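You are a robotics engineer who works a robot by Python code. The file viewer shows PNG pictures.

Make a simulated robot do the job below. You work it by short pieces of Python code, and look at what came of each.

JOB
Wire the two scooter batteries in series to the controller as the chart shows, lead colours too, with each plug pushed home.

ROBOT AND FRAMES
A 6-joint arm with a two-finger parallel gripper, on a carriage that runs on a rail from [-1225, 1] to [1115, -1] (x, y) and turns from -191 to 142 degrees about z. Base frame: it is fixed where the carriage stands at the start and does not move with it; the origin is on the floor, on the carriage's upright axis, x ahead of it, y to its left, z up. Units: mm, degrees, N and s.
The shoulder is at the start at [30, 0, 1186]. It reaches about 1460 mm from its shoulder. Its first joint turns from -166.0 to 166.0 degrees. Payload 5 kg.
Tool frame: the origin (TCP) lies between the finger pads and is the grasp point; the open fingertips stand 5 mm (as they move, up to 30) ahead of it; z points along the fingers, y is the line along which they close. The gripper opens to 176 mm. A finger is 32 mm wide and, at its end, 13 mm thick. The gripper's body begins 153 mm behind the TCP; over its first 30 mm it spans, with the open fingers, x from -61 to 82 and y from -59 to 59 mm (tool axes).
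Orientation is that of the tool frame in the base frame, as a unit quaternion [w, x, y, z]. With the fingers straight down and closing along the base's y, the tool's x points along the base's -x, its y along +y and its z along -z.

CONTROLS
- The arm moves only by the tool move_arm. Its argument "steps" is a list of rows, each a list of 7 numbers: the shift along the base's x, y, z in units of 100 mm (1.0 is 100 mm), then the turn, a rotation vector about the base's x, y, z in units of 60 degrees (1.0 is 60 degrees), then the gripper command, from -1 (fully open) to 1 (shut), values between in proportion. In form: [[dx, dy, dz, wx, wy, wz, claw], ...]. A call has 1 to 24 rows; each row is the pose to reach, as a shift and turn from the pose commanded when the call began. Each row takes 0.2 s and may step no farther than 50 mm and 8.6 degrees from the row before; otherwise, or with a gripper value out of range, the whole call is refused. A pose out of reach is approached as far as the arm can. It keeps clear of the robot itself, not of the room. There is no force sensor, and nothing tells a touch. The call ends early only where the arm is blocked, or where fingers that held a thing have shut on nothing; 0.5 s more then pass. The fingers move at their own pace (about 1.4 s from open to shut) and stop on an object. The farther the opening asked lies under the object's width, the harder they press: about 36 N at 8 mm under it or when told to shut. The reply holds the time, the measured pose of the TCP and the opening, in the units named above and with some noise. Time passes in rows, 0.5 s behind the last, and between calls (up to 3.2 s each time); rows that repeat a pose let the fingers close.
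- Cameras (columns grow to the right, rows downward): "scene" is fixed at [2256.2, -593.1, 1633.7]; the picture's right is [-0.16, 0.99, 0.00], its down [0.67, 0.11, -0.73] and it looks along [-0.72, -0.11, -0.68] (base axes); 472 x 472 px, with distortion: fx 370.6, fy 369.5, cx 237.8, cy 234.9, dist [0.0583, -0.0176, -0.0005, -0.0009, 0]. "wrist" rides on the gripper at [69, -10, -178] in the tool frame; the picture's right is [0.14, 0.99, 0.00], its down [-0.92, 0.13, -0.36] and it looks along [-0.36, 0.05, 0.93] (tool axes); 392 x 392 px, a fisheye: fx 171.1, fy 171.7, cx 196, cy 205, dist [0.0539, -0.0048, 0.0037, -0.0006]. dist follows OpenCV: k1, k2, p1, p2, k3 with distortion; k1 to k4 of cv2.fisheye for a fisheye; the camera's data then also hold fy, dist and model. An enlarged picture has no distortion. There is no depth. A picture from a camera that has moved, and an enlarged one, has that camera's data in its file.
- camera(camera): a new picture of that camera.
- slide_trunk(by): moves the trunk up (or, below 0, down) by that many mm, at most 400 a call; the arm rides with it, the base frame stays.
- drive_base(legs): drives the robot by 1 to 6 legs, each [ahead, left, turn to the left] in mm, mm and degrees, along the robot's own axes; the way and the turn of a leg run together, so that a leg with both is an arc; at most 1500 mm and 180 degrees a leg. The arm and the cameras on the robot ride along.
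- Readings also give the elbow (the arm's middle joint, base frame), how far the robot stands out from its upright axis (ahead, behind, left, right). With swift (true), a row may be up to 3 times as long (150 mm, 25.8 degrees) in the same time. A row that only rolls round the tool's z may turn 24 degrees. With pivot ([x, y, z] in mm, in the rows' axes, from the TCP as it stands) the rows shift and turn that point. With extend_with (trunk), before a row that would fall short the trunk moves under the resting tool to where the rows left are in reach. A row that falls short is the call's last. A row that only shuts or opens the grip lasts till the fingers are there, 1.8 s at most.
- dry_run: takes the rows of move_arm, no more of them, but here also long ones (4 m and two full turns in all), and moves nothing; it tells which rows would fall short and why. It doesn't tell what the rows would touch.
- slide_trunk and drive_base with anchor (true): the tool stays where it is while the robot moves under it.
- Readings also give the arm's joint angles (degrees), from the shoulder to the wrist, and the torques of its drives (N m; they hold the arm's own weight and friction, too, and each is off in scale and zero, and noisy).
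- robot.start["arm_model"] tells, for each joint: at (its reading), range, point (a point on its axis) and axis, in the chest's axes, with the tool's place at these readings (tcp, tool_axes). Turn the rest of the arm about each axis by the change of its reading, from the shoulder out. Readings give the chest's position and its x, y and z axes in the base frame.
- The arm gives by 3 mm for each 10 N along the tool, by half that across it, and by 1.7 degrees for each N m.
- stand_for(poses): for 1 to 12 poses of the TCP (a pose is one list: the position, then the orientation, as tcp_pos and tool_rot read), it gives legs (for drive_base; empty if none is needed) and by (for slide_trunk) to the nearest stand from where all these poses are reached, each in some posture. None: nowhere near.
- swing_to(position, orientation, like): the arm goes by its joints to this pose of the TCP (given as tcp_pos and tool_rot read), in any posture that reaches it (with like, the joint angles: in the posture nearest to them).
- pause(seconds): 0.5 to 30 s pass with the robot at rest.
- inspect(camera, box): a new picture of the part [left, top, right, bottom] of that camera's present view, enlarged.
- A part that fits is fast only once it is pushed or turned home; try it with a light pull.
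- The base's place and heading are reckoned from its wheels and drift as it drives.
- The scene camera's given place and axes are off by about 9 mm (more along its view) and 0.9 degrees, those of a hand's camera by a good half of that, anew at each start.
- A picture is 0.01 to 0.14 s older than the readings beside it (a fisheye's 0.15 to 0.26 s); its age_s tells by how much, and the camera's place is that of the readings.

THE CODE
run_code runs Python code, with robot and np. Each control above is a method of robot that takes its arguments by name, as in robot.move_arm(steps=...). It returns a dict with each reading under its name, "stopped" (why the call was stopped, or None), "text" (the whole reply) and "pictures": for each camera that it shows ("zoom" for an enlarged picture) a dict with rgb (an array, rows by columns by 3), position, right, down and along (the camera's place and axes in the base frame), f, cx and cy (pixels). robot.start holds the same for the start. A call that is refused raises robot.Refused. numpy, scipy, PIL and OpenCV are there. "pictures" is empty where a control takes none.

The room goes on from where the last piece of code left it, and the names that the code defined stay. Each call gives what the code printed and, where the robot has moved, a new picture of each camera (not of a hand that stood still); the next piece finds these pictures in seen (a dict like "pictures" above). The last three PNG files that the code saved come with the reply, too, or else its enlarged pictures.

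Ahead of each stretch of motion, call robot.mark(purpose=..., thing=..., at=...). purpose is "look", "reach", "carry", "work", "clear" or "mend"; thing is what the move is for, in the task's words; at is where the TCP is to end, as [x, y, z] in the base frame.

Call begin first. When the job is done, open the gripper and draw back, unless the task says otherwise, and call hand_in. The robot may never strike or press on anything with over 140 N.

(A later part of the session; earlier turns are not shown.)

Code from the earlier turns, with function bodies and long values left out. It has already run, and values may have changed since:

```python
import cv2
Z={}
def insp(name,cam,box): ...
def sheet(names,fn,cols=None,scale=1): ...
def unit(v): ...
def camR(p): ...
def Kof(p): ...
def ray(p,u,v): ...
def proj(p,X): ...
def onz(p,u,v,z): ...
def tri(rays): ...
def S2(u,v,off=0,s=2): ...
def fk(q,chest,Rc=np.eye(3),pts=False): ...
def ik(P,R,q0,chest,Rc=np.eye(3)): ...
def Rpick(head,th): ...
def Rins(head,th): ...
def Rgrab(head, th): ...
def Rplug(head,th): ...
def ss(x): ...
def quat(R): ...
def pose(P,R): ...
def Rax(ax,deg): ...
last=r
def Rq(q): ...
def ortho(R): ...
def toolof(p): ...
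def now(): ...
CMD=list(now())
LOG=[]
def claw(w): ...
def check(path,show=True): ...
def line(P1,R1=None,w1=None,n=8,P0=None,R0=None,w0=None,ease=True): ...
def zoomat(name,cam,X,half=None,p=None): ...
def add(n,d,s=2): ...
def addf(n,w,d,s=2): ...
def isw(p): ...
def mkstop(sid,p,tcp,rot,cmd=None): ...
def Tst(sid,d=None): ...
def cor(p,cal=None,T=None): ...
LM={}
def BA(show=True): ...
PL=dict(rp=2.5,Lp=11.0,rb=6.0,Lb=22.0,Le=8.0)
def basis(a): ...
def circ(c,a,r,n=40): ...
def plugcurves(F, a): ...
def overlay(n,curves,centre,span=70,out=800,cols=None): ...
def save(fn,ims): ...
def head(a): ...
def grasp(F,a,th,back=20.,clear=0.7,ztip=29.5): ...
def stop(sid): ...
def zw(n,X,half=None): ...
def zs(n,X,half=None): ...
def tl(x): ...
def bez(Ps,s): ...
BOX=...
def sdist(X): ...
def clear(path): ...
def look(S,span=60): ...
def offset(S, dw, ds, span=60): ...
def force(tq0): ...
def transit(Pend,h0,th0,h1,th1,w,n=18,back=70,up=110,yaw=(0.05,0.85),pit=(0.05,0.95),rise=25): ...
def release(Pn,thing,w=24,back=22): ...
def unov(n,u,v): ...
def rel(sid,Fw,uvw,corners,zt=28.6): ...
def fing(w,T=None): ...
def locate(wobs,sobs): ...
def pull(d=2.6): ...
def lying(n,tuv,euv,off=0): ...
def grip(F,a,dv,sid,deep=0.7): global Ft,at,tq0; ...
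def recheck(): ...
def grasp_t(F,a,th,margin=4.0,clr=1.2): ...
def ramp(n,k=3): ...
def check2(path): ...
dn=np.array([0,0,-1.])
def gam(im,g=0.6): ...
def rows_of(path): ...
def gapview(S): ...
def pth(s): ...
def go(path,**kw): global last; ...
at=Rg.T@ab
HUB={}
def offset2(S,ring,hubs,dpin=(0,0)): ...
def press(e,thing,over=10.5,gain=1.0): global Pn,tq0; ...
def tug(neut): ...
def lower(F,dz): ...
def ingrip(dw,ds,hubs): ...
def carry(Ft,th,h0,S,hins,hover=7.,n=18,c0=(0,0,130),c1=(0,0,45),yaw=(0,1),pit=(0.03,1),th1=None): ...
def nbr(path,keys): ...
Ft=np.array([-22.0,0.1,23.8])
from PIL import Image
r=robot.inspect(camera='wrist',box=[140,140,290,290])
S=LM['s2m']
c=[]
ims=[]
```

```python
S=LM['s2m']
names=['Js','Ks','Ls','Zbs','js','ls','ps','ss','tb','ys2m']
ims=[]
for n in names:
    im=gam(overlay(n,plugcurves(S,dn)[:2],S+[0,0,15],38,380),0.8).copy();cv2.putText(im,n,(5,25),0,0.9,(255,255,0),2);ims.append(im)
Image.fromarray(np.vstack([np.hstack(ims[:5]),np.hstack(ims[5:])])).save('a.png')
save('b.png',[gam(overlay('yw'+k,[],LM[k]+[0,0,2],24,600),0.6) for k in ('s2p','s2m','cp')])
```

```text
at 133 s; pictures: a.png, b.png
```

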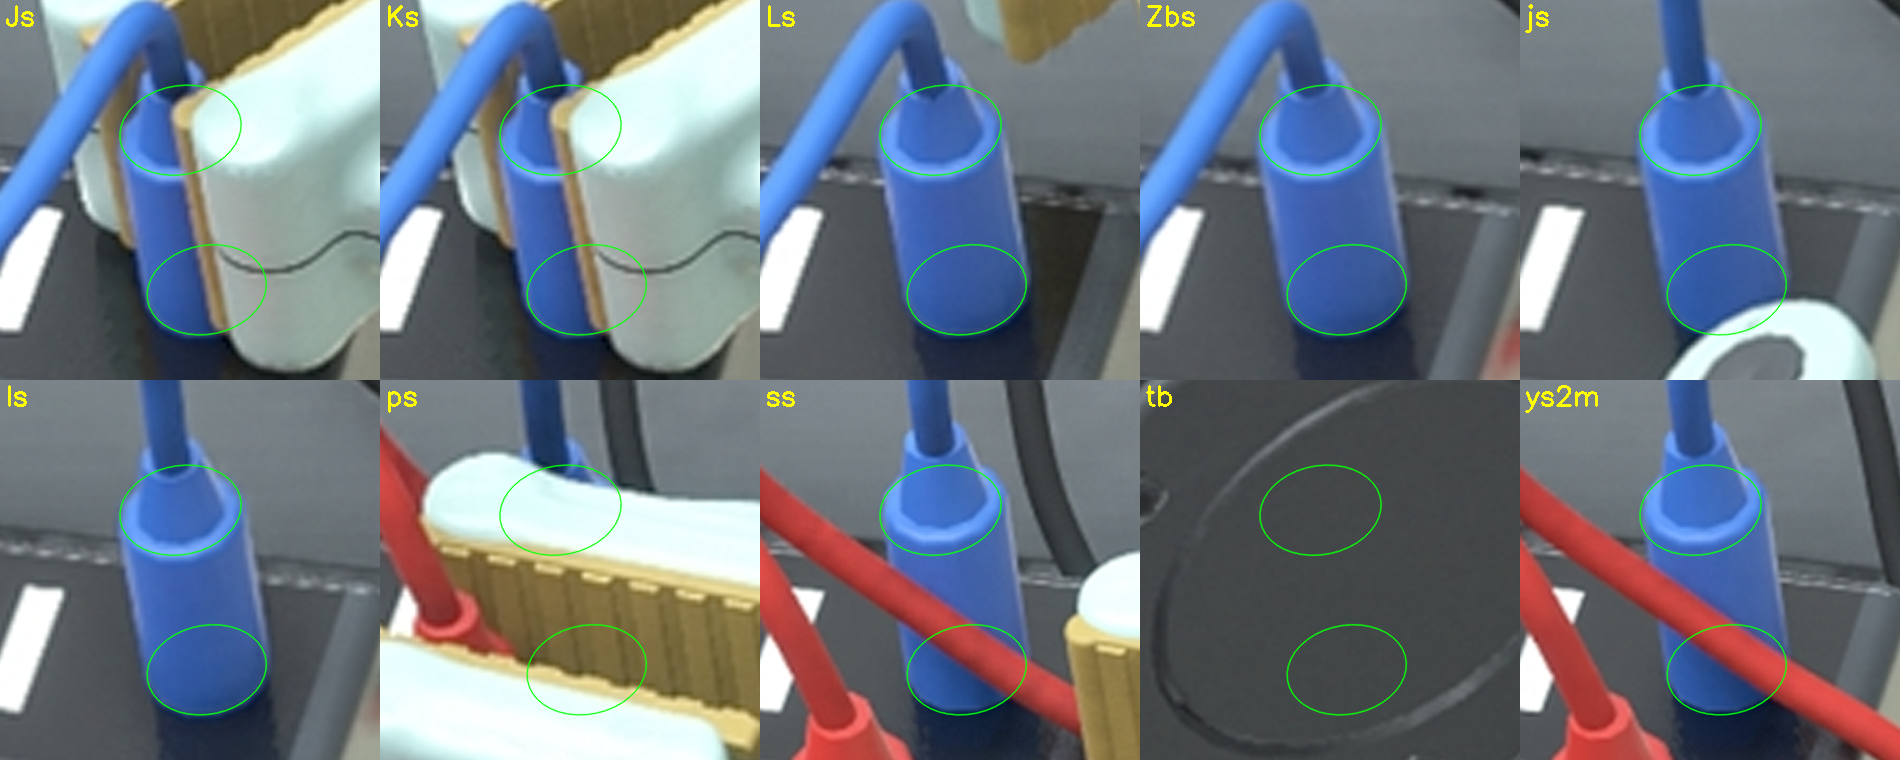

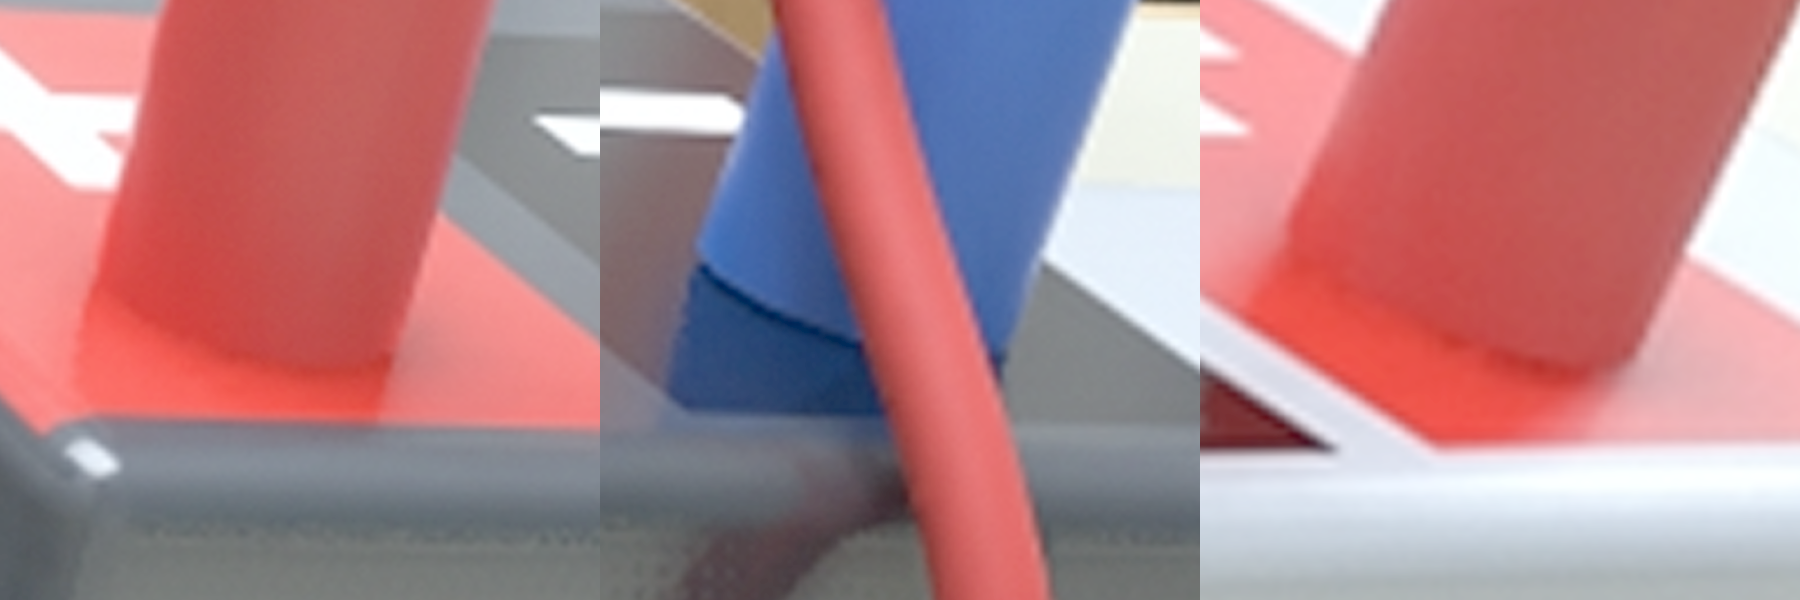

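```python
print(PL)
print([k for k in Z if k[0] in 'pqrs'])
print([k for k in Z if k[0] in 'XYZabcdef'])
S=LM['s2m']
names=['ls','ps','qs','rs','ss']
ims=[]
for n in names:
    im=gam(overlay(n,[plugcurves(S,dn)[3]],S+[0,0,25],38,380),0.8).copy();cv2.putText(im,n,(5,25),0,0.9,(255,255,0),2);ims.append(im)
save('a.png',ims)
ims=[]
for n in 'pqrs':
    im=cv2.resize(Z[n]['rgb'][130:280,150:300],(480,480),interpolation=cv2.INTER_CUBIC);cv2.putText(im,n,(5,25),0,0.9,(255,255,0),2);ims.append(im)
save('b.png',ims)
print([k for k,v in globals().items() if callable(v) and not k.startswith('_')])
print(len(LOG))
for i,l in enumerate(LOG): print(i,np.round(l[2],1),np.round(l[2]-l[4],1),np.round(l[5][:,2],2),np.round(l[5][:,0],2))
```

```text
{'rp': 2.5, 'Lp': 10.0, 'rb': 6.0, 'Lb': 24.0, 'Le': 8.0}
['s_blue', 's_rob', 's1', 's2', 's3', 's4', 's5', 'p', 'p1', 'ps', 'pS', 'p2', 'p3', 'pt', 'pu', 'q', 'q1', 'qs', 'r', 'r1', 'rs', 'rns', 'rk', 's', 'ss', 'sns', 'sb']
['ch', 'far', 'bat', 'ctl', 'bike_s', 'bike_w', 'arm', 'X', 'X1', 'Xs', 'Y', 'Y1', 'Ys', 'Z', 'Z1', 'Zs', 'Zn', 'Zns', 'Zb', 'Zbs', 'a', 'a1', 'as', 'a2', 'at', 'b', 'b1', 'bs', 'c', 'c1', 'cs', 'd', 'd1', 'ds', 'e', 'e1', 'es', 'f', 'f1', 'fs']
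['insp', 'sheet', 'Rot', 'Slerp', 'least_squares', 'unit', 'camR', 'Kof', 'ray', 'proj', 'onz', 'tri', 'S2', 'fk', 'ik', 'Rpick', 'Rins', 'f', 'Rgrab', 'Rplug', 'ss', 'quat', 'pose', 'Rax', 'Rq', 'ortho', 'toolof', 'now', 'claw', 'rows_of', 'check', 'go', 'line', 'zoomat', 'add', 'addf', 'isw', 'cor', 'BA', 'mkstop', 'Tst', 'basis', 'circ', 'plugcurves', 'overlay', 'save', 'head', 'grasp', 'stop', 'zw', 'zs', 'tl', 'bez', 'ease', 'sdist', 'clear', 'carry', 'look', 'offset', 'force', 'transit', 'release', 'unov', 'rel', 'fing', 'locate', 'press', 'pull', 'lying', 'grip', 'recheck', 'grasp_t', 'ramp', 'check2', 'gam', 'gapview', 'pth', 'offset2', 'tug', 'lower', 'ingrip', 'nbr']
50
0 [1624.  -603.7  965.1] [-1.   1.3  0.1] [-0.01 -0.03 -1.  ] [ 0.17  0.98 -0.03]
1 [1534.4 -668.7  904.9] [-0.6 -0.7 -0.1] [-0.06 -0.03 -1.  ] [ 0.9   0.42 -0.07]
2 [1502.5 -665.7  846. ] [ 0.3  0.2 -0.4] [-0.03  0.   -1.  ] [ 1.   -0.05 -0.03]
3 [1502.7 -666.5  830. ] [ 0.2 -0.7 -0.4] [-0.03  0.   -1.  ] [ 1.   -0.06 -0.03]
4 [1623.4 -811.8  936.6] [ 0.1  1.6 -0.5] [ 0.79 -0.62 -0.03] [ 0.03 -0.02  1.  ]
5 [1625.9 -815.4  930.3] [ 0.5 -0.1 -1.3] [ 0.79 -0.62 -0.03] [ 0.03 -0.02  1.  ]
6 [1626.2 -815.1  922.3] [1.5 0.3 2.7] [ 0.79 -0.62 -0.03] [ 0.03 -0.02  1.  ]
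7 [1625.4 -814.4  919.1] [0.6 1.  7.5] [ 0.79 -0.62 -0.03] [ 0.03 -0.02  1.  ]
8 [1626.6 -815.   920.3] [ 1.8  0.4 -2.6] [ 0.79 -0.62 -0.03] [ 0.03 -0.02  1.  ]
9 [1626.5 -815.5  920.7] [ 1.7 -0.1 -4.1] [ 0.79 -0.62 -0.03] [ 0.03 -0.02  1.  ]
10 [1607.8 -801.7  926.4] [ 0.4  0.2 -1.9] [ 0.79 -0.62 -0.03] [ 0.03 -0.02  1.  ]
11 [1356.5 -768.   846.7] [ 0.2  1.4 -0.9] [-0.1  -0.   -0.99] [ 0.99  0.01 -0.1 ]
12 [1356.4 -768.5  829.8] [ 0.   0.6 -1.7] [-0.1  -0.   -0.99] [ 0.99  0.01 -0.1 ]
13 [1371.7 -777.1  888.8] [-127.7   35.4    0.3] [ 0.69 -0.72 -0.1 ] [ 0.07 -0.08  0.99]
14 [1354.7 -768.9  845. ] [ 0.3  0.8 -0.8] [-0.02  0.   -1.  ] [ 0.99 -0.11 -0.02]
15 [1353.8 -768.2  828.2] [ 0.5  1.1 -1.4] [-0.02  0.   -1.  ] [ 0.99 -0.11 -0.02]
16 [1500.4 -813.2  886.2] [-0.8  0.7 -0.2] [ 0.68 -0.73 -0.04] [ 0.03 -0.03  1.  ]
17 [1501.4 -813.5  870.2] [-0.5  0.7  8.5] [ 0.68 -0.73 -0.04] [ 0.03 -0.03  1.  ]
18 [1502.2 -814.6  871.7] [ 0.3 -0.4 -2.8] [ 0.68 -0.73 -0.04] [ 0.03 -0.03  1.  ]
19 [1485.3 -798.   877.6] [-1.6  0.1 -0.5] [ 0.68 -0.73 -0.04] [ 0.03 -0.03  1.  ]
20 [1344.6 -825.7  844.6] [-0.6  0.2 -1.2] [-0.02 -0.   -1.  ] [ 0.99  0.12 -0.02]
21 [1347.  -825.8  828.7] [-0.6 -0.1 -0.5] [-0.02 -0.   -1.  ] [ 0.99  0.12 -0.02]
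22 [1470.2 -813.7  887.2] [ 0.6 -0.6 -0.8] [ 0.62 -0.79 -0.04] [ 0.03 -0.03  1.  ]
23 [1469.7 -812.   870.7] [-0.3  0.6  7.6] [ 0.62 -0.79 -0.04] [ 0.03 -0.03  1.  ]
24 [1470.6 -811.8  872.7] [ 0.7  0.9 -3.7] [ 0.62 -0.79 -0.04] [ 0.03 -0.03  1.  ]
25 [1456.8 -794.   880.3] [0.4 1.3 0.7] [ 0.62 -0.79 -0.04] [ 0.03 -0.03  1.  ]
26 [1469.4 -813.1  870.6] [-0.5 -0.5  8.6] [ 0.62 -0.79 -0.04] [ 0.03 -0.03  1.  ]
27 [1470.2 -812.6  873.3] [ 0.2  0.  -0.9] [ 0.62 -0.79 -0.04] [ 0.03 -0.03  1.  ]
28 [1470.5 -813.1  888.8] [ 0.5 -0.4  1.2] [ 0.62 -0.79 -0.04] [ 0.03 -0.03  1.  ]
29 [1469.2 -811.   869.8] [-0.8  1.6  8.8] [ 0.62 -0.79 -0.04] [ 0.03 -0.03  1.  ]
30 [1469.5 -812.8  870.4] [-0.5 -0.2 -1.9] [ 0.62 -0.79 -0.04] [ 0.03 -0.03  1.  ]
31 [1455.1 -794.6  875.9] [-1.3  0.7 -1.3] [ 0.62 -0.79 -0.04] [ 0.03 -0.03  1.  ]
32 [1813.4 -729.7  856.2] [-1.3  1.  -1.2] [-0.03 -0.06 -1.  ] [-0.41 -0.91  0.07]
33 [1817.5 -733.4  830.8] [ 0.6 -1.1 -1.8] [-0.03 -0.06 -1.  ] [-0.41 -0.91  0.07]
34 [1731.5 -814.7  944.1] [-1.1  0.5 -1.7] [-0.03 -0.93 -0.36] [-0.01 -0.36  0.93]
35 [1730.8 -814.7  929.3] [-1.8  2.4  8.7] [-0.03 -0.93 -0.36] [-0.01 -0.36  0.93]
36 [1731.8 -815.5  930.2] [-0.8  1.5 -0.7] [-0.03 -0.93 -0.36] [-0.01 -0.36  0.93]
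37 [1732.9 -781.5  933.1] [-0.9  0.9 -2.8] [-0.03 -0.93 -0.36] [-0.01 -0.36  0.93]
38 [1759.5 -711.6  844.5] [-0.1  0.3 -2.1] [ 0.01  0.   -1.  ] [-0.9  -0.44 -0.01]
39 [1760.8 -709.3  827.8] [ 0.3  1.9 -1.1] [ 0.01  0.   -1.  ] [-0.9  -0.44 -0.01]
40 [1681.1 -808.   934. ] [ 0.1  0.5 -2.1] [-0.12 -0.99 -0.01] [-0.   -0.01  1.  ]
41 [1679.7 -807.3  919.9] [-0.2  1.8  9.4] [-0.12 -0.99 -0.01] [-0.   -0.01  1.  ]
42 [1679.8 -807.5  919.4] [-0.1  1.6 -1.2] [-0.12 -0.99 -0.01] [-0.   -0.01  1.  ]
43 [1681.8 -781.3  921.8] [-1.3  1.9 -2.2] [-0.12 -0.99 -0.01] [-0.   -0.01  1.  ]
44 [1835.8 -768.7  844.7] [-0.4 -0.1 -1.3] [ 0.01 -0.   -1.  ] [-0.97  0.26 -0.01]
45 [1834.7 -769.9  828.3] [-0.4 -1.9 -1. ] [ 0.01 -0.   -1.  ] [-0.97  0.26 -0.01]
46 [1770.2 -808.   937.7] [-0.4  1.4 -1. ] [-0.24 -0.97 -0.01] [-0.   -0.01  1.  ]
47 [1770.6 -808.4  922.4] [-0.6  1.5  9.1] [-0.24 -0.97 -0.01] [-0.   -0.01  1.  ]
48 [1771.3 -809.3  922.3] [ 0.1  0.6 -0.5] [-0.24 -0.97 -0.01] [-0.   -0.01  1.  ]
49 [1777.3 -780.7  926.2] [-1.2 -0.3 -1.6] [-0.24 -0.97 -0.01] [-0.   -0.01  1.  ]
at 133 s; pictures: a.png, b.png
```

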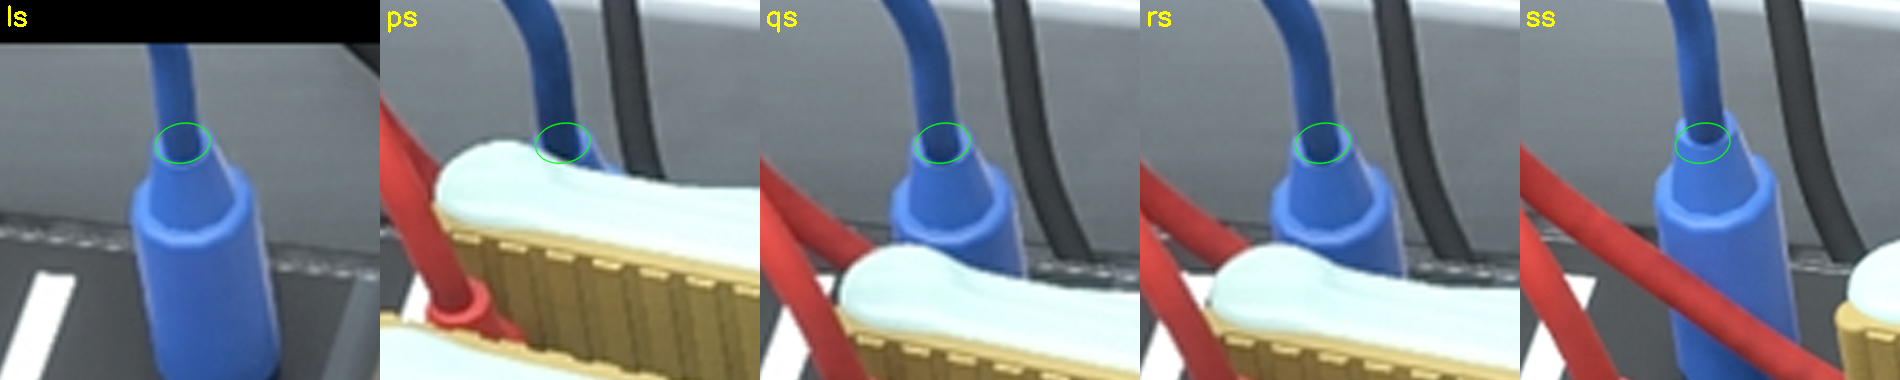

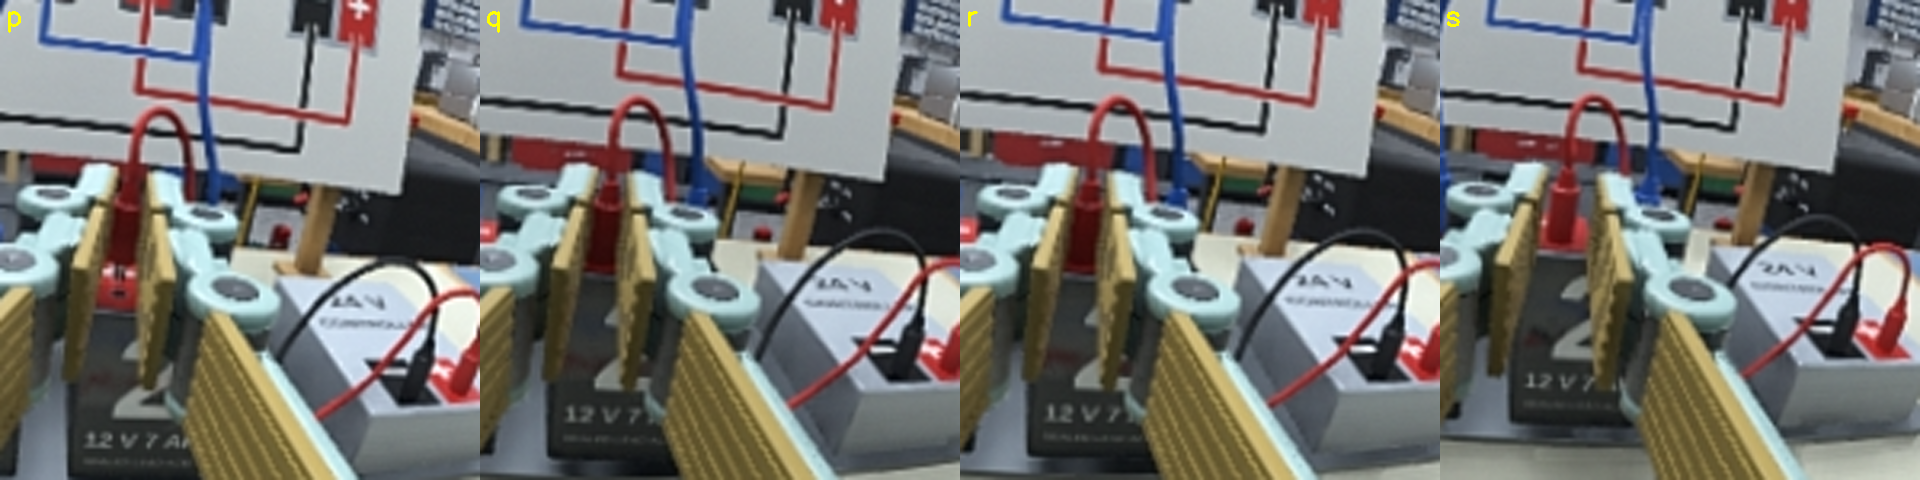

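```python
zs('L',np.array([1610,-815,905.]),42); zw('Lw',np.array([1620,-815,900.]),75)
for n,fn in (('yL','a.png'),('yLw','b.png')):
    im=cv2.resize(Z[n]['rgb'],None,fx=2,fy=2,interpolation=cv2.INTER_CUBIC); print(n,Z[n]['rgb'].shape); Image.fromarray(im).save(fn)
```

```text
yL (472, 472, 3)
yLw (392, 392, 3)
at 133 s; pictures: a.png, b.png
```

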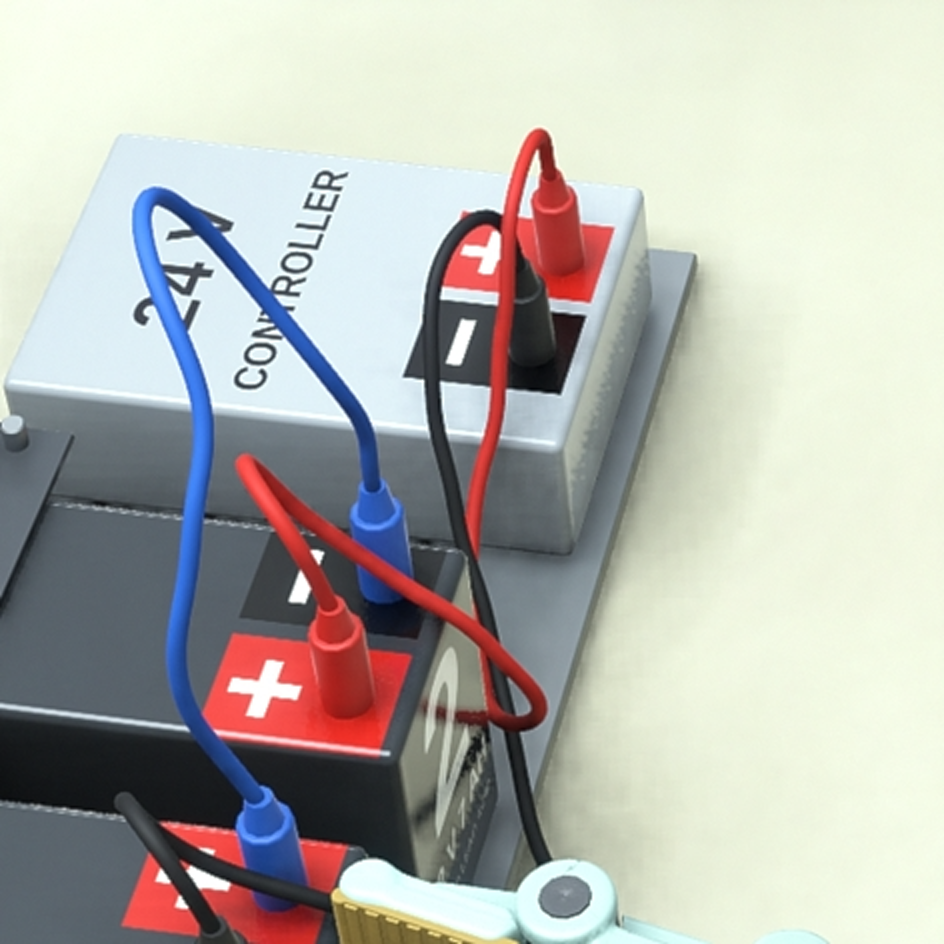

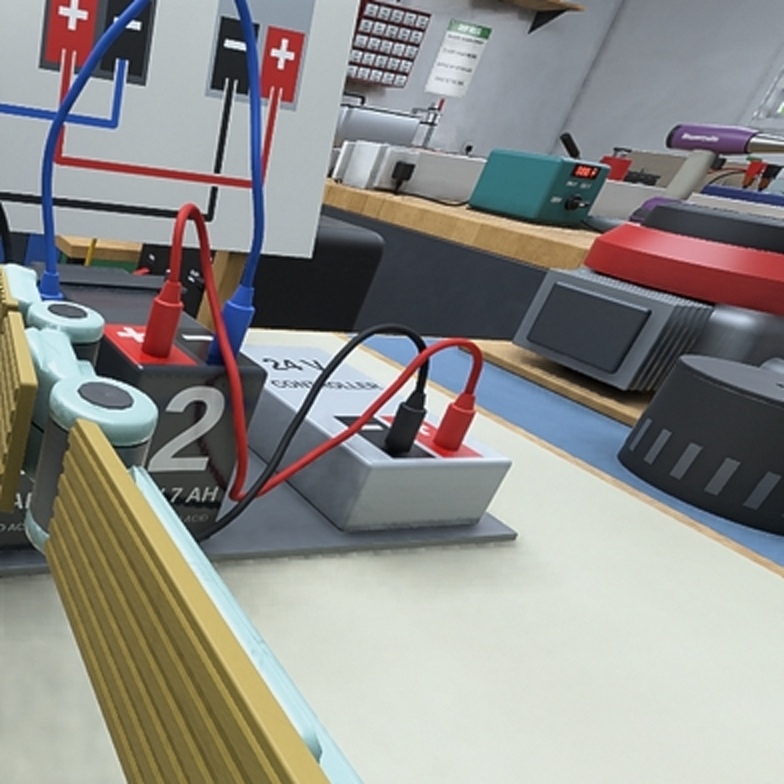

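```python
from scipy.interpolate import splprep,splev
def spl(pts,n=600):
    pts=np.array(pts,float);t,u=splprep(pts.T,s=0,k=3);return np.array(splev(np.linspace(0,1,n),t)).T
def match(sp,wp,ns=120):
    ps,pw=cor(Z['yL']),cor(Z['yLw'])
    A=(spl(sp,ns)-0.5)/2;B=(spl(wp,400)-0.5)/2
    ra=[ray(ps,*a) for a in A];rb=[ray(pw,*b) for b in B]
    da=np.array([r[1] for r in ra]);db=np.array([r[1] for r in rb]);b0=rb[0][0]-ra[0][0]
    n=np.cross(da[:,None],db[None]);C=np.abs(n@b0)/np.linalg.norm(n,axis=2)
    D=C.copy();bk=np.zeros(C.shape,int)
    D[0,1:]=1e9
    for i in range(1,len(A)):
        for j in range(len(B)):
            lo=max(0,j-12);k=lo+np.argmin(D[i-1,lo:j+1]);D[i,j]=C[i,j]+D[i-1,k];bk[i,j]=k
    j=np.argmin(D[-1]);out=[]
    for i in range(len(A)-1,-1,-1):
        out.append(np.r_[tri([ra[i],rb[j]])[0],C[i,j]]);j=bk[i,j]
    return np.array(out[::-1])
RED=match([(331,606),(305,556),(275,510),(250,478),(244,461),(258,470),(290,505),(340,541),(400,583),(460,620),(505,665),(538,707),(525,723),(497,712),(486,660),(477,590),(473,530),(483,470),(495,420),(502,330),(510,220),(522,163),(539,136),(548,170)],
          [(173,282),(177,245),(182,218),(191,209),(199,222),(204,260),(213,310),(228,360),(238,400),(241,450),(236,485),(240,498),(265,487),(310,457),(355,427),(390,390),(420,360),(450,343),(472,350),(476,370),(470,395)])
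BLU=match([(374,490),(368,440),(350,400),(300,335),(250,280),(200,225),(158,195)],[(246,286),(255,250),(258,190),(255,120),(251,60),(241,0)],40)
BLK=match([(523,262),(510,233),(485,217),(455,237),(436,280),(430,350),(435,430),(455,515),(480,600),(503,690),(520,780),(540,860)],
          [(419,392),(424,362),(415,337),(392,328),(360,340),(325,378),(295,425),(270,470),(240,508),(200,537)],60)
np.set_printoptions(suppress=True,precision=1)
print(RED[::3]);print(BLU[::3]);print(BLK[::4])
print(BOX, Ft, at, HUB)
```

```text
[[1679.5 -827.7  933.7    1.3]
 [1680.6 -828.8  944.4    0. ]
 [1683.  -830.   956.4    0.1]
 [1679.  -834.3  960.1    0.3]
 [1674.1 -839.7  960.9    0.3]
 [1664.5 -847.4  957.9    0. ]
 [1660.4 -847.5  954.     1.7]
 [1666.6 -839.9  955.     0.1]
 [1663.2 -837.7  945.2    0. ]
 [1668.3 -830.2  946.2    0. ]
 [1673.5 -822.6  947.4    0. ]
 [1678.  -815.7  947.7    0.1]
 [1683.4 -808.3  949.5    0.1]
 [1688.6 -800.7  951.4    0.3]
 [1681.6 -798.7  937.2    2. ]
 [1665.3 -800.1  912.1    0.4]
 [1647.9 -801.9  883.6    0. ]
 [1652.5 -794.3  882.4    0. ]
 [1650.6 -793.1  870.9    0.1]
 [1633.7 -805.3  843.6    1.1]
 [1619.5 -816.   832.     0. ]
 [1608.7 -820.1  830.1    0.4]
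 [1601.6 -821.8  834.1    0.2]
 [1593.9 -824.8  836.1    0.1]
 [1585.9 -827.8  838.1    0. ]
 [1578.1 -830.2  840.7    0. ]
 [1571.  -831.2  844.4    0.1]
 [1564.9 -830.9  849.3    0.1]
 [1559.8 -829.8  855.2    0. ]
 [1555.3 -828.5  861.6    0.3]
 [1551.5 -827.5  869.2    0.1]
 [1548.  -827.1  877.     0.2]
 [1544.5 -826.9  884.6    0.1]
 [1540.6 -826.8  892.     0. ]
 [1536.6 -826.6  899.1    0. ]
 [1532.  -826.7  905.2    0.3]
 [1526.6 -826.7  910.5    0. ]
 [1518.4 -827.2  913.     0.2]
 [1504.2 -827.3  910.9    0.1]
 [1491.  -828.1  901.2    2. ]]
[[1644.9 -827.2  934.3    0.9]
 [1646.4 -825.9  945.6    1.2]
 [1648.2 -826.   956.3    1.7]
 [1650.2 -827.1  966.5    2.1]
 [1652.6 -828.9  976.3    2.3]
 [1655.  -831.   985.7    2.3]
 [1657.5 -833.2  994.9    2. ]
 [1660.1 -835.5 1003.8    1.5]
 [1662.6 -837.8 1012.6    1.1]
 [1665.2 -840.  1021.3    1.1]
 [1668.  -842.2 1029.8    1.6]
 [1665.7 -847.  1032.7    2.2]
 [1661.8 -852.7 1033.6    2.2]
 [1658.3 -858.8 1034.3    1.3]]
[[1520.8 -828.1  885.1    2.1]
 [1525.1 -832.   904.2    0.7]
 [1544.4 -836.4  915.7    0.1]
 [1556.6 -838.4  911.3    0.1]
 [1565.8 -838.   903.3    0.1]
 [1572.4 -837.3  892.3    0.1]
 [1578.5 -835.6  881.2    0.1]
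 [1585.4 -832.   871.6    0.1]
 [1592.4 -827.7  862.2    0.1]
 [1599.2 -823.2  852.9    0. ]
 [1606.5 -818.7  844.     0.1]
 [1615.  -814.3  836.2    0.2]
 [1625.  -809.8  830.2    0.2]
 [1636.6 -805.   826.5    0. ]
 [1650.2 -799.   825.9    0.2]]
[([1627, -966, 0], [1692, -814, 899.5]), ([1715, -966, 0], [1780, -814, 899.5]), ([1452, -950, 0], [1548, -812, 849.3]), ([740, -1130, 0], [1945, -600, 799.6]), ([np.float64(1123.8459242726801), np.float64(-737.0777031325246), 0], [np.float64(1223.8459242726801), np.float64(-637.0777031325246), np.float64(848.8692383447591)]), ([1130, -900, 0], [1260, -780, 890])] [-22.    0.1  23.8] [-1. -0.  0.] {'L': array([ 17.5, -23.7, -17.1]), 'R': array([ 17.6,  22.9, -16.7])}
at 133 s; pictures: none, as the robot has not moved
```

```python
zw('R',np.array([1655,-815,895.]),36)
im=cv2.resize(gam(Z['yR']['rgb'],0.7),None,fx=2.5,fy=2.5,interpolation=cv2.INTER_CUBIC); Image.fromarray(im).save('a.png')
ims=[]
for n in 'stuv':
    ims.append(overlay(n,[],np.array([1655,-815,905.]),200,450))
save('b.png',ims)
ps,pw=cor(Z['yL']),cor(Z['yLw'])
for uv in [(258,470),(290,505),(340,541),(400,583),(460,620),(505,665),(538,707)]:
    o,d=ray(ps,(uv[0]-.5)/2,(uv[1]-.5)/2)
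    print(uv,[ (np.round(o+d*(x-o[0])/d[0]).tolist(), np.round(proj(pw,o+d*(x-o[0])/d[0])[0]*2+.5).tolist()) for x in (1650,1658,1666)])
```

```text
(258, 470) [([1650.0, -851.0, 943.0], [210.0, 249.0]), ([1658.0, -848.0, 952.0], [205.0, 229.0]), ([1666.0, -844.0, 961.0], [200.0, 208.0])]
(290, 505) [([1650.0, -845.0, 932.0], [211.0, 276.0]), ([1658.0, -842.0, 942.0], [206.0, 257.0]), ([1666.0, -838.0, 951.0], [201.0, 236.0])]
(340, 541) [([1650.0, -835.0, 922.0], [218.0, 306.0]), ([1658.0, -832.0, 931.0], [213.0, 287.0]), ([1666.0, -828.0, 941.0], [207.0, 267.0])]
(400, 583) [([1650.0, -822.0, 910.0], [227.0, 343.0]), ([1658.0, -819.0, 919.0], [222.0, 325.0]), ([1666.0, -816.0, 929.0], [216.0, 305.0])]
(460, 620) [([1650.0, -809.0, 899.0], [238.0, 380.0]), ([1658.0, -806.0, 909.0], [233.0, 361.0]), ([1666.0, -803.0, 919.0], [227.0, 341.0])]
(505, 665) [([1650.0, -800.0, 885.0], [241.0, 421.0]), ([1658.0, -797.0, 895.0], [236.0, 403.0]), ([1666.0, -794.0, 905.0], [230.0, 384.0])]
(538, 707) [([1650.0, -793.0, 871.0], [240.0, 459.0]), ([1658.0, -790.0, 881.0], [235.0, 442.0]), ([1666.0, -788.0, 891.0], [230.0, 424.0])]
at 133 s; pictures: a.png, b.png
```

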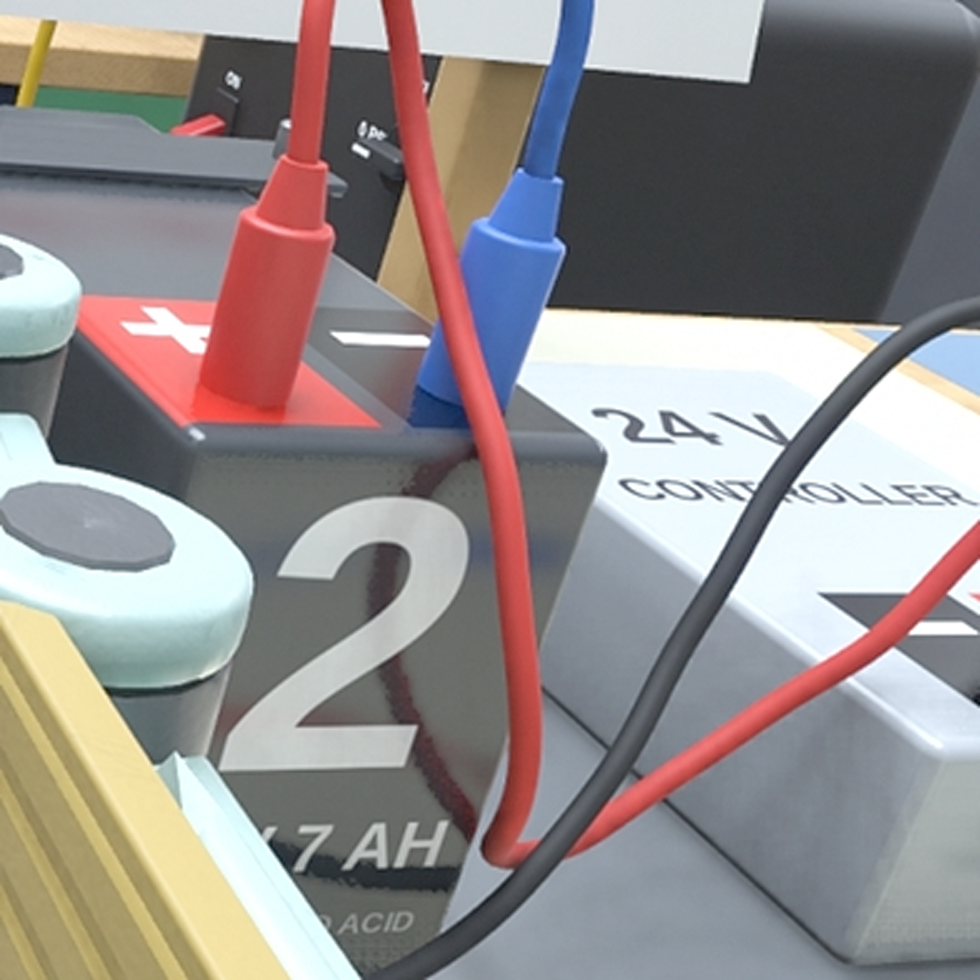

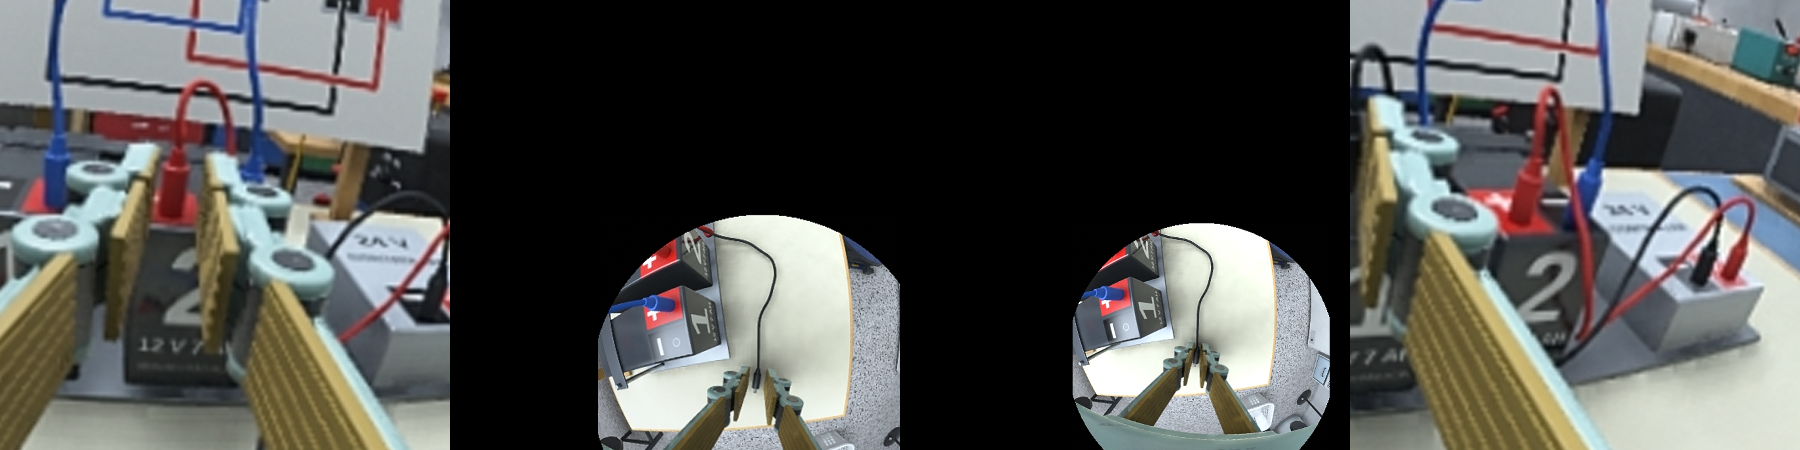

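```python
S=LM['s2m']
def shift(n0,n1,X,span=20,out=200):
    g=lambda n:(lambda im:np.float32(im[...,2])-0.7*np.float32(im[...,0]))(overlay(n,[],X,span,out))
    a,b=g(n0),g(n1);m=30
    r=cv2.matchTemplate(b,a[m:-m,m:-m],cv2.TM_CCOEFF_NORMED);j=np.unravel_index(r.argmax(),r.shape)
    return (np.array(j[::-1])-m)*span/out,r.max()
sh,c=shift('ls','ys2m',S+[0,0,27]);print('top shift mm in picture',sh,c)
p=cor(Z['ys2m']);X=S+[0,0,27];dep=(X-p['position'])@p['along']
J=np.array([(proj(p,X+e)-proj(p,X))[0]*dep/p['f'] for e in np.eye(3)]).T
for dz in (0.2,0.35,0.5):
    d=np.linalg.solve(J[:,:2],sh-J[:,2]*dz);print(dz,d,np.degrees(d/27))
H1,TH1=172,162
Rg=Rgrab(H1,TH1);hd=unit(Rg[:,2]*[1,1,0])
Cg=S+hd*4+[0,0,5.5]            # lower fingertip corner
Pg=Cg-Rg@[-16,0,28.6]
Ppre=Pg-hd*7+[0,0,4]
print(Pg,Ppre,'plug base in tool',Rg.T@(S-Pg))
tp=np.array([0,0,29.5]);T0=CMD[0]+CMD[1]@tp;T1=Ppre+Rg@tp
n=20;path=[]
for s in ramp(n,4):
    sy=np.clip((s-0.03)/0.85,0,1);sy=0.7*sy+0.3*ss(sy);spp=np.clip(s/0.6,0,1)
    R=Rgrab(76+(H1-76)*sy,179.2+(TH1-179.2)*spp)
    T=bez([T0,T0-60*CMD[1][:,2]+[0,0,8],[1640,-715,965],[1570,-800,960],T1-45*Rg[:,2],T1],s)
    path.append((T-R@tp,R,19 if s<0.25 else 26))
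print(np.array([P+R@tp for P,R,w in path]))
Q=check(path);clear(path);nbr(path,['s2p','s1p']);nbr(path,['s2m']);print(Q[-1])
LEAD=np.vstack([RED[60:,:3],BLK[:,:3],spl([(1667,-843,960),(1660,-841,944),(1657,-832,930),(1654,-821,915),(1650,-812,901),(1648,-800,883),(1650,-793,871)],40)])
def boxd(X,lo,hi):
    q=np.maximum(np.array(lo)-X,X-np.array(hi));return np.linalg.norm(np.maximum(q,0),axis=-1)+np.minimum(q.max(-1),0)
def leadclear(path):
    o=[]
    for P,R,w in path:
        w=max(w,12);X=(LEAD-P)@R;X[:,1]=abs(X[:,1])
        o.append(min(boxd(X,[-16,w/2,-10],[16,w/2+13,29.5]).min(),boxd(X,[-20,w/2,-153],[20,w/2+45,-8]).min(),boxd(X,[-61,0,-300],[82,60,-153]).min())-2)
    print('to leads',np.round(o))
leadclear(path+[(Pg,Rg,26),(Pg,Rg,12)])
```

```text
top shift mm in picture [ 0.3 -1.4] 0.9866217
0.2 [-1.7 -0.1] [-3.6 -0.3]
0.35 [-1.6 -0.1] [-3.3 -0.2]
0.5 [-1.4 -0. ] [-3.  -0.1]
[1624.6 -826.1  929. ] [1617.7 -825.1  933. ] plug base in tool [-22.5  -0.   26.5]
[[1772.  -804.9  928.1]
 [1771.6 -796.8  929.7]
 [1766.8 -785.7  932.5]
 [1754.3 -773.6  936.7]
 [1737.1 -764.9  940.9]
 [1717.  -759.7  944.8]
 [1695.8 -758.1  948. ]
 [1675.1 -759.6  950.4]
 [1655.9 -764.   951.9]
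 [1639.4 -770.6  952.2]
 [1626.2 -778.7  951.5]
 [1616.8 -787.7  949.8]
 [1611.4 -797.   947.1]
 [1610.2 -805.7  943.7]
 [1612.8 -813.6  939.6]
 [1619.  -820.   935.1]
 [1628.1 -824.8  930.5]
 [1636.4 -827.3  927.1]
 [1642.4 -828.5  924.9]
 [1645.5 -829.   923.9]]
rows 20 step 25.0 7.8 qmin [  89.   55.    0.   82. -259.   65.  -24.    0.] qmax [ 136.   73.    0.  125. -107.   81.   24.    0.] dq [ 6.  3.  0.  8. 14.  4.  6.  0.] would fall short: row 9, 10, 11, 12, 13, 14, 15, 16, 17, 18, 19, 20 (row 9: joint 4 at its end (1 is at the shoulder); short by 23.0 mm and 8.0 degrees; another posture of the arm reaches the last pose; with extend_with the robot looks for a place from which the rows are in reach)
clear fingers [16. 23. 32. 46. 56. 60. 61. 58. 54. 49. 47. 46. 43. 37. 31. 24. 16. 12. 10.  9.] body 71.0 wrist 77.0
to neighbour plugs [29. 35. 42. 49. 57. 58. 55. 55. 57. 61. 65. 66. 66. 63. 59. 53. 44. 36. 30. 28.]
to neighbour plugs [105. 107. 106.  99.  88.  73.  61.  51.  43.  38.  36.  35.  34.  32.  28.  24.  20.  20.  20.  20.]
[ 134.2   62.3    0.    94.2 -258.5   65.4   24.3    0. ]
to leads [93. 96. 96. 91. 81. 68. 59. 54. 52. 53. 51. 35. 24. 19. 18. 17. 16. 16. 11.  7. -1. -1.]
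at 133 s; pictures: scene, wrist
```

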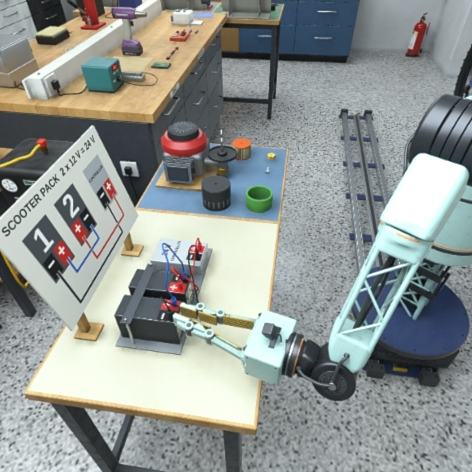

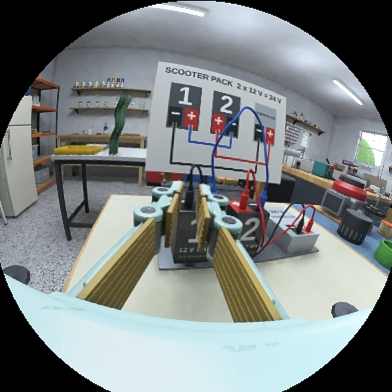

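```python
print([(j['range']) for j in robot.start['arm_model']['joints']] if 'joints' in robot.start['arm_model'] else robot.start['arm_model'])
q0=np.array(last['joint angles']);ch=np.array(last['chest position']);Rc=np.array(last['chest axes']).T;print(ch)
for th in (179.2,170,160,150):
    q=q0.copy()
    for h in range(80,135,5):
        R=Rgrab(h,th);hd=unit(R[:,2]*[1,1,0]);P=S+hd*3+[0,0,14]-R@[-16,0,28.6]
        q,e=ik(P,R,q,ch,Rc)
        if h>=100: print(th,h-180,q.round(0))
```

```text
{'at': [7.89, 34.69, 0.0, 113.38, 0.01, 31.92, -7.9], 'range': [[-164.0, 164.0], [-84.0, 118.0], [0.0, 0.0], [2.0, 147.0], [-164.0, 164.0], [-115.0, 115.0], [-172.0, 172.0]], 'point': [[30.0, 0.0, -178.0], [30.0, 0.0, 0.0], [139.9, -15.2, 160.2], [432.9, -55.8, 508.5], [549.6, -72.0, 404.5], [717.2, -95.2, 133.1], [717.2, -95.2, 63.1]], 'axis': [[0.0, 0.0, -1.0], [0.1372, 0.9905, 0.0], [0.0, 0.0, 0.0], [0.1372, 0.9905, 0.0], [0.5239, -0.0726, -0.8487], [0.1373, 0.9905, 0.0001], [0.0001, 0.0001, -1.0]], 'slides': [False, False, False, False, False, False, False], 'tcp': [717.2, -95.2, -199.9], 'tool_axes': [[-1.0, -0.0002, -0.0001], [-0.0002, 1.0, 0.0001], [0.0001, 0.0001, -1.0]]}
[1110.5   -0.4 1186.7]
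179.2 -80 [ 104.   67.    0.  111. -148.   88.   -1.]
179.2 -75 [ 107.   66.    0.  113. -155.   89.   -0.]
179.2 -70 [ 109.   66.    0.  115. -163.   90.    0.]
179.2 -65 [ 112.   66.    0.  116. -170.   91.    0.]
179.2 -60 [ 115.   66.    0.  116. -178.   92.    0.]
179.2 -55 [ 118.   66.    0.  116. -186.   91.   -0.]
179.2 -50 [ 120.   66.    0.  115. -194.   91.   -0.]
170 -80 [ 105.   62.    0.  113. -148.   75.   -3.]
170 -75 [ 107.   61.    0.  115. -155.   77.   -2.]
170 -70 [ 110.   61.    0.  116. -163.   78.   -1.]
170 -65 [ 112.   61.    0.  117. -170.   78.   -0.]
170 -60 [ 115.   61.    0.  118. -178.   79.   -0.]
170 -55 [ 118.   61.    0.  117. -186.   78.    0.]
170 -50 [ 120.   61.    0.  117. -194.   78.    1.]
160 -80 [ 106.   57.    0.  113. -146.   61.   -6.]
160 -75 [ 108.   56.    0.  115. -154.   62.   -4.]
160 -70 [ 110.   56.    0.  116. -162.   62.   -3.]
160 -65 [ 112.   56.    0.  117. -170.   63.   -1.]
160 -60 [ 115.   56.    0.  117. -178.   63.   -0.]
160 -55 [ 117.   56.    0.  117. -186.   63.    1.]
160 -50 [ 120.   56.    0.  116. -194.   63.    2.]
150 -80 [ 107.   53.    0.  110. -143.   46.  -12.]
150 -75 [ 109.   52.    0.  112. -152.   46.   -8.]
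150 -70 [ 111.   52.    0.  113. -161.   46.   -6.]
150 -65 [ 113.   52.    0.  114. -169.   46.   -3.]
150 -60 [ 115.   52.    0.  114. -178.   46.   -1.]
150 -55 [ 117.   52.    0.  114. -187.   46.    2.]
150 -50 [ 119.   52.    0.  114. -195.   46.    4.]
at 133 s; pictures: none, as the robot has not moved
```

```python
H1,TH1=108,166
Rg=Rgrab(H1,TH1);hd=unit(Rg[:,2]*[1,1,0]);lat=np.array([-hd[1],hd[0],0])
Pg=S+hd*3+[0,0,13]-Rg@[-16,0,28.6]-0.8*lat
Ppre=Pg-hd*15+[0,0,2]
T0=CMD[0]+CMD[1]@tp;T1=Ppre+Rg@tp
path=[]
for s in ramp(11,3):
    sy=np.clip(s/0.9,0,1)
    R=Rgrab(76+(H1-76)*sy,179.2+(TH1-179.2)*sy)
    T=bez([T0,T0-48*CMD[1][:,2]+[0,0,12],T1-48*Rg[:,2],T1],s)
    path.append((T-R@tp,R,19))
print(np.array([P+R@tp for P,R,w in path]))
Q=check(path);clear(path);nbr(path,['s2p','s1p']);leadclear(path);print(Q[-1])
txt=robot.dry_run(steps=rows_of(path+[(Pg,Rg,19),(Pg-[0,0,12],Rg,19),(Pg+[0,0,16],Rg,19)]))['text'];print(txt)
if 'fall short: row' not in txt:
    robot.mark(purpose='mend',thing='blue lead plug in battery 2 minus',at=Ppre.tolist())
    go(path);stop('z')
    zw('1',S+[0,0,18],half=30);zs('s',S+[0,0,15],half=24)
    save('a.png',[gam(overlay('z1',plugcurves(S,dn)[:2]+fing(19),S+[0,0,18],75,800),0.8),overlay('zs',plugcurves(S,dn)[:2]+fing(19),S+[0,15,25],90,800)])
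```

```text
[[1771.9 -804.2  928.8]
 [1769.4 -795.8  931.2]
 [1757.7 -786.8  934.2]
 [1739.1 -781.9  936.2]
 [1716.5 -780.7  937.4]
 [1692.5 -783.   937.7]
 [1670.  -788.6  937.1]
 [1651.8 -797.1  935.6]
 [1640.8 -808.3  933.1]
 [1638.8 -817.2  931. ]
 [1639.7 -822.   929.8]]
rows 11 step 26.1 4.3 qmin [  90.   58.    0.   82. -159.   73.  -24.    0.] qmax [ 108.   73.    0.  119. -107.   81.   -1.    0.] dq [4. 2. 0. 6. 8. 2. 4. 0.] every row is in reach
clear fingers [17. 25. 32. 39. 41. 38. 33. 25. 20. 16. 15.] body 72.0 wrist 128.0
to neighbour plugs [29. 34. 37. 42. 41. 36. 38. 28. 21. 15. 12.]
to leads [92. 93. 87. 73. 56. 39. 28. 24. 16.  8.  4.]
[ 108.3   58.8    0.   117.7 -159.4   72.8   -1.2    0. ]
every row is in reach
t 136.1 P [1629.7 -794.6  937.5] err [-1.1  0.1  0.6] rot err [ 0.1 -0.2 -0. ] w 18.8 q [108.4, 58.7, 0.0, 117.8, -159.4, 72.8, -1.1] tq [3.29, -69.95, 4.49, -19.84, 0.81, 2.5, -0.58]
at 136 s; pictures: scene, wrist, a.png
```

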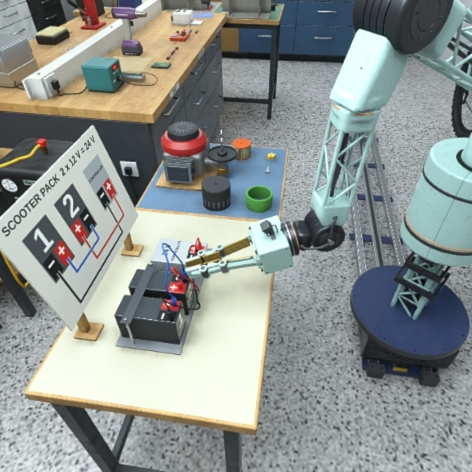

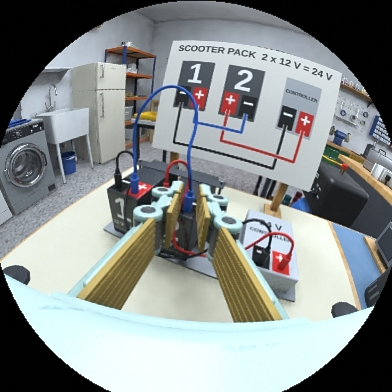

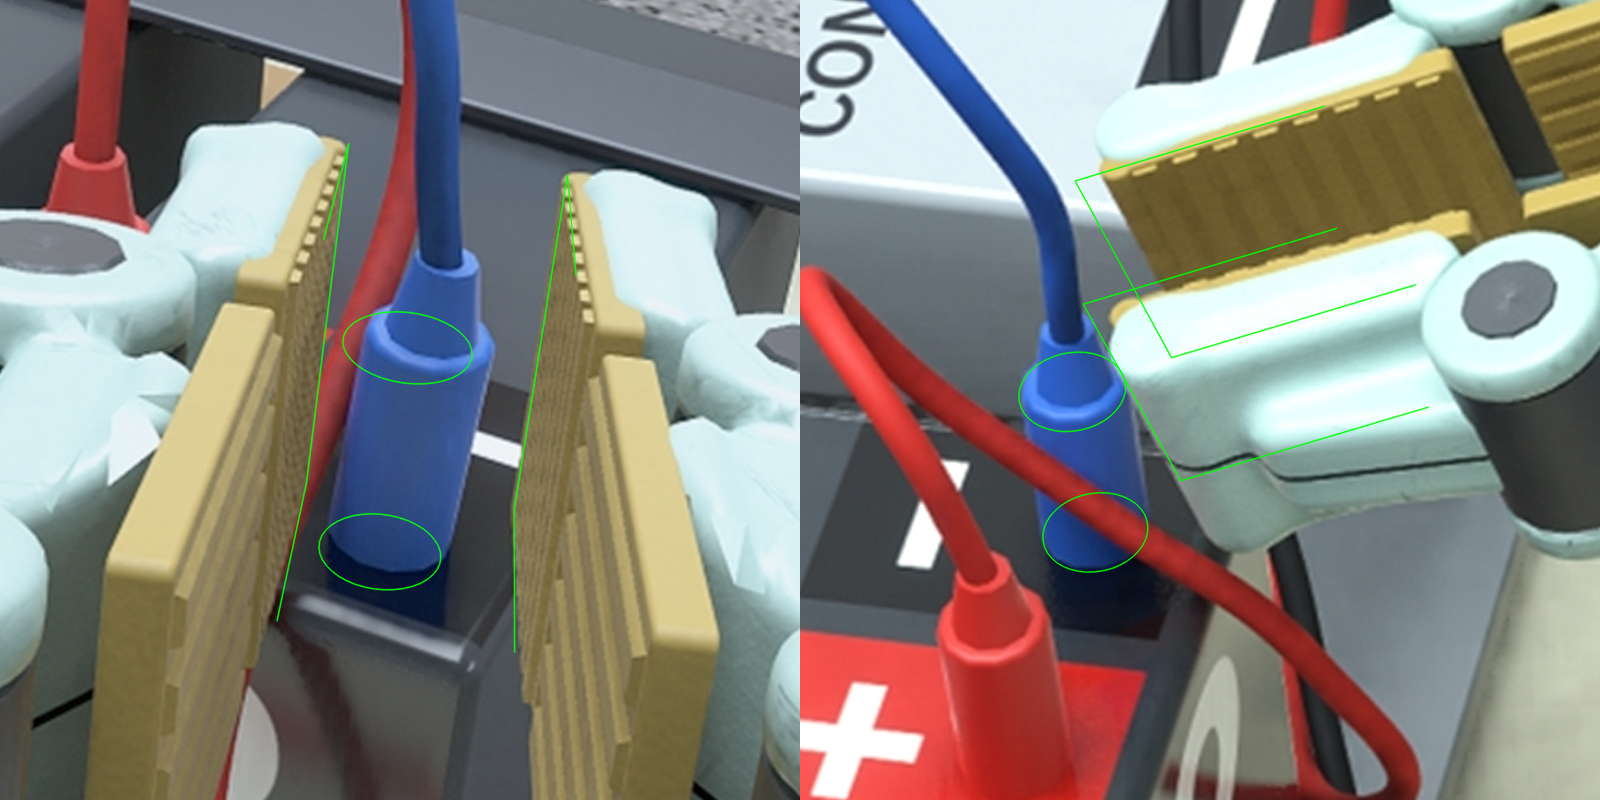

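```python
zw('2',S+[4,0,25],half=45)
save('a.png',[gam(overlay('z2',[],S+[4,0,20],130,900),0.8),overlay('zs',[],S+[0,15,25],100,900)])
save('b.png',[gam(overlay('z1',[],S+[0,0,14],44,900),0.7)])
```

```text
at 136 s; pictures: a.png, b.png
```

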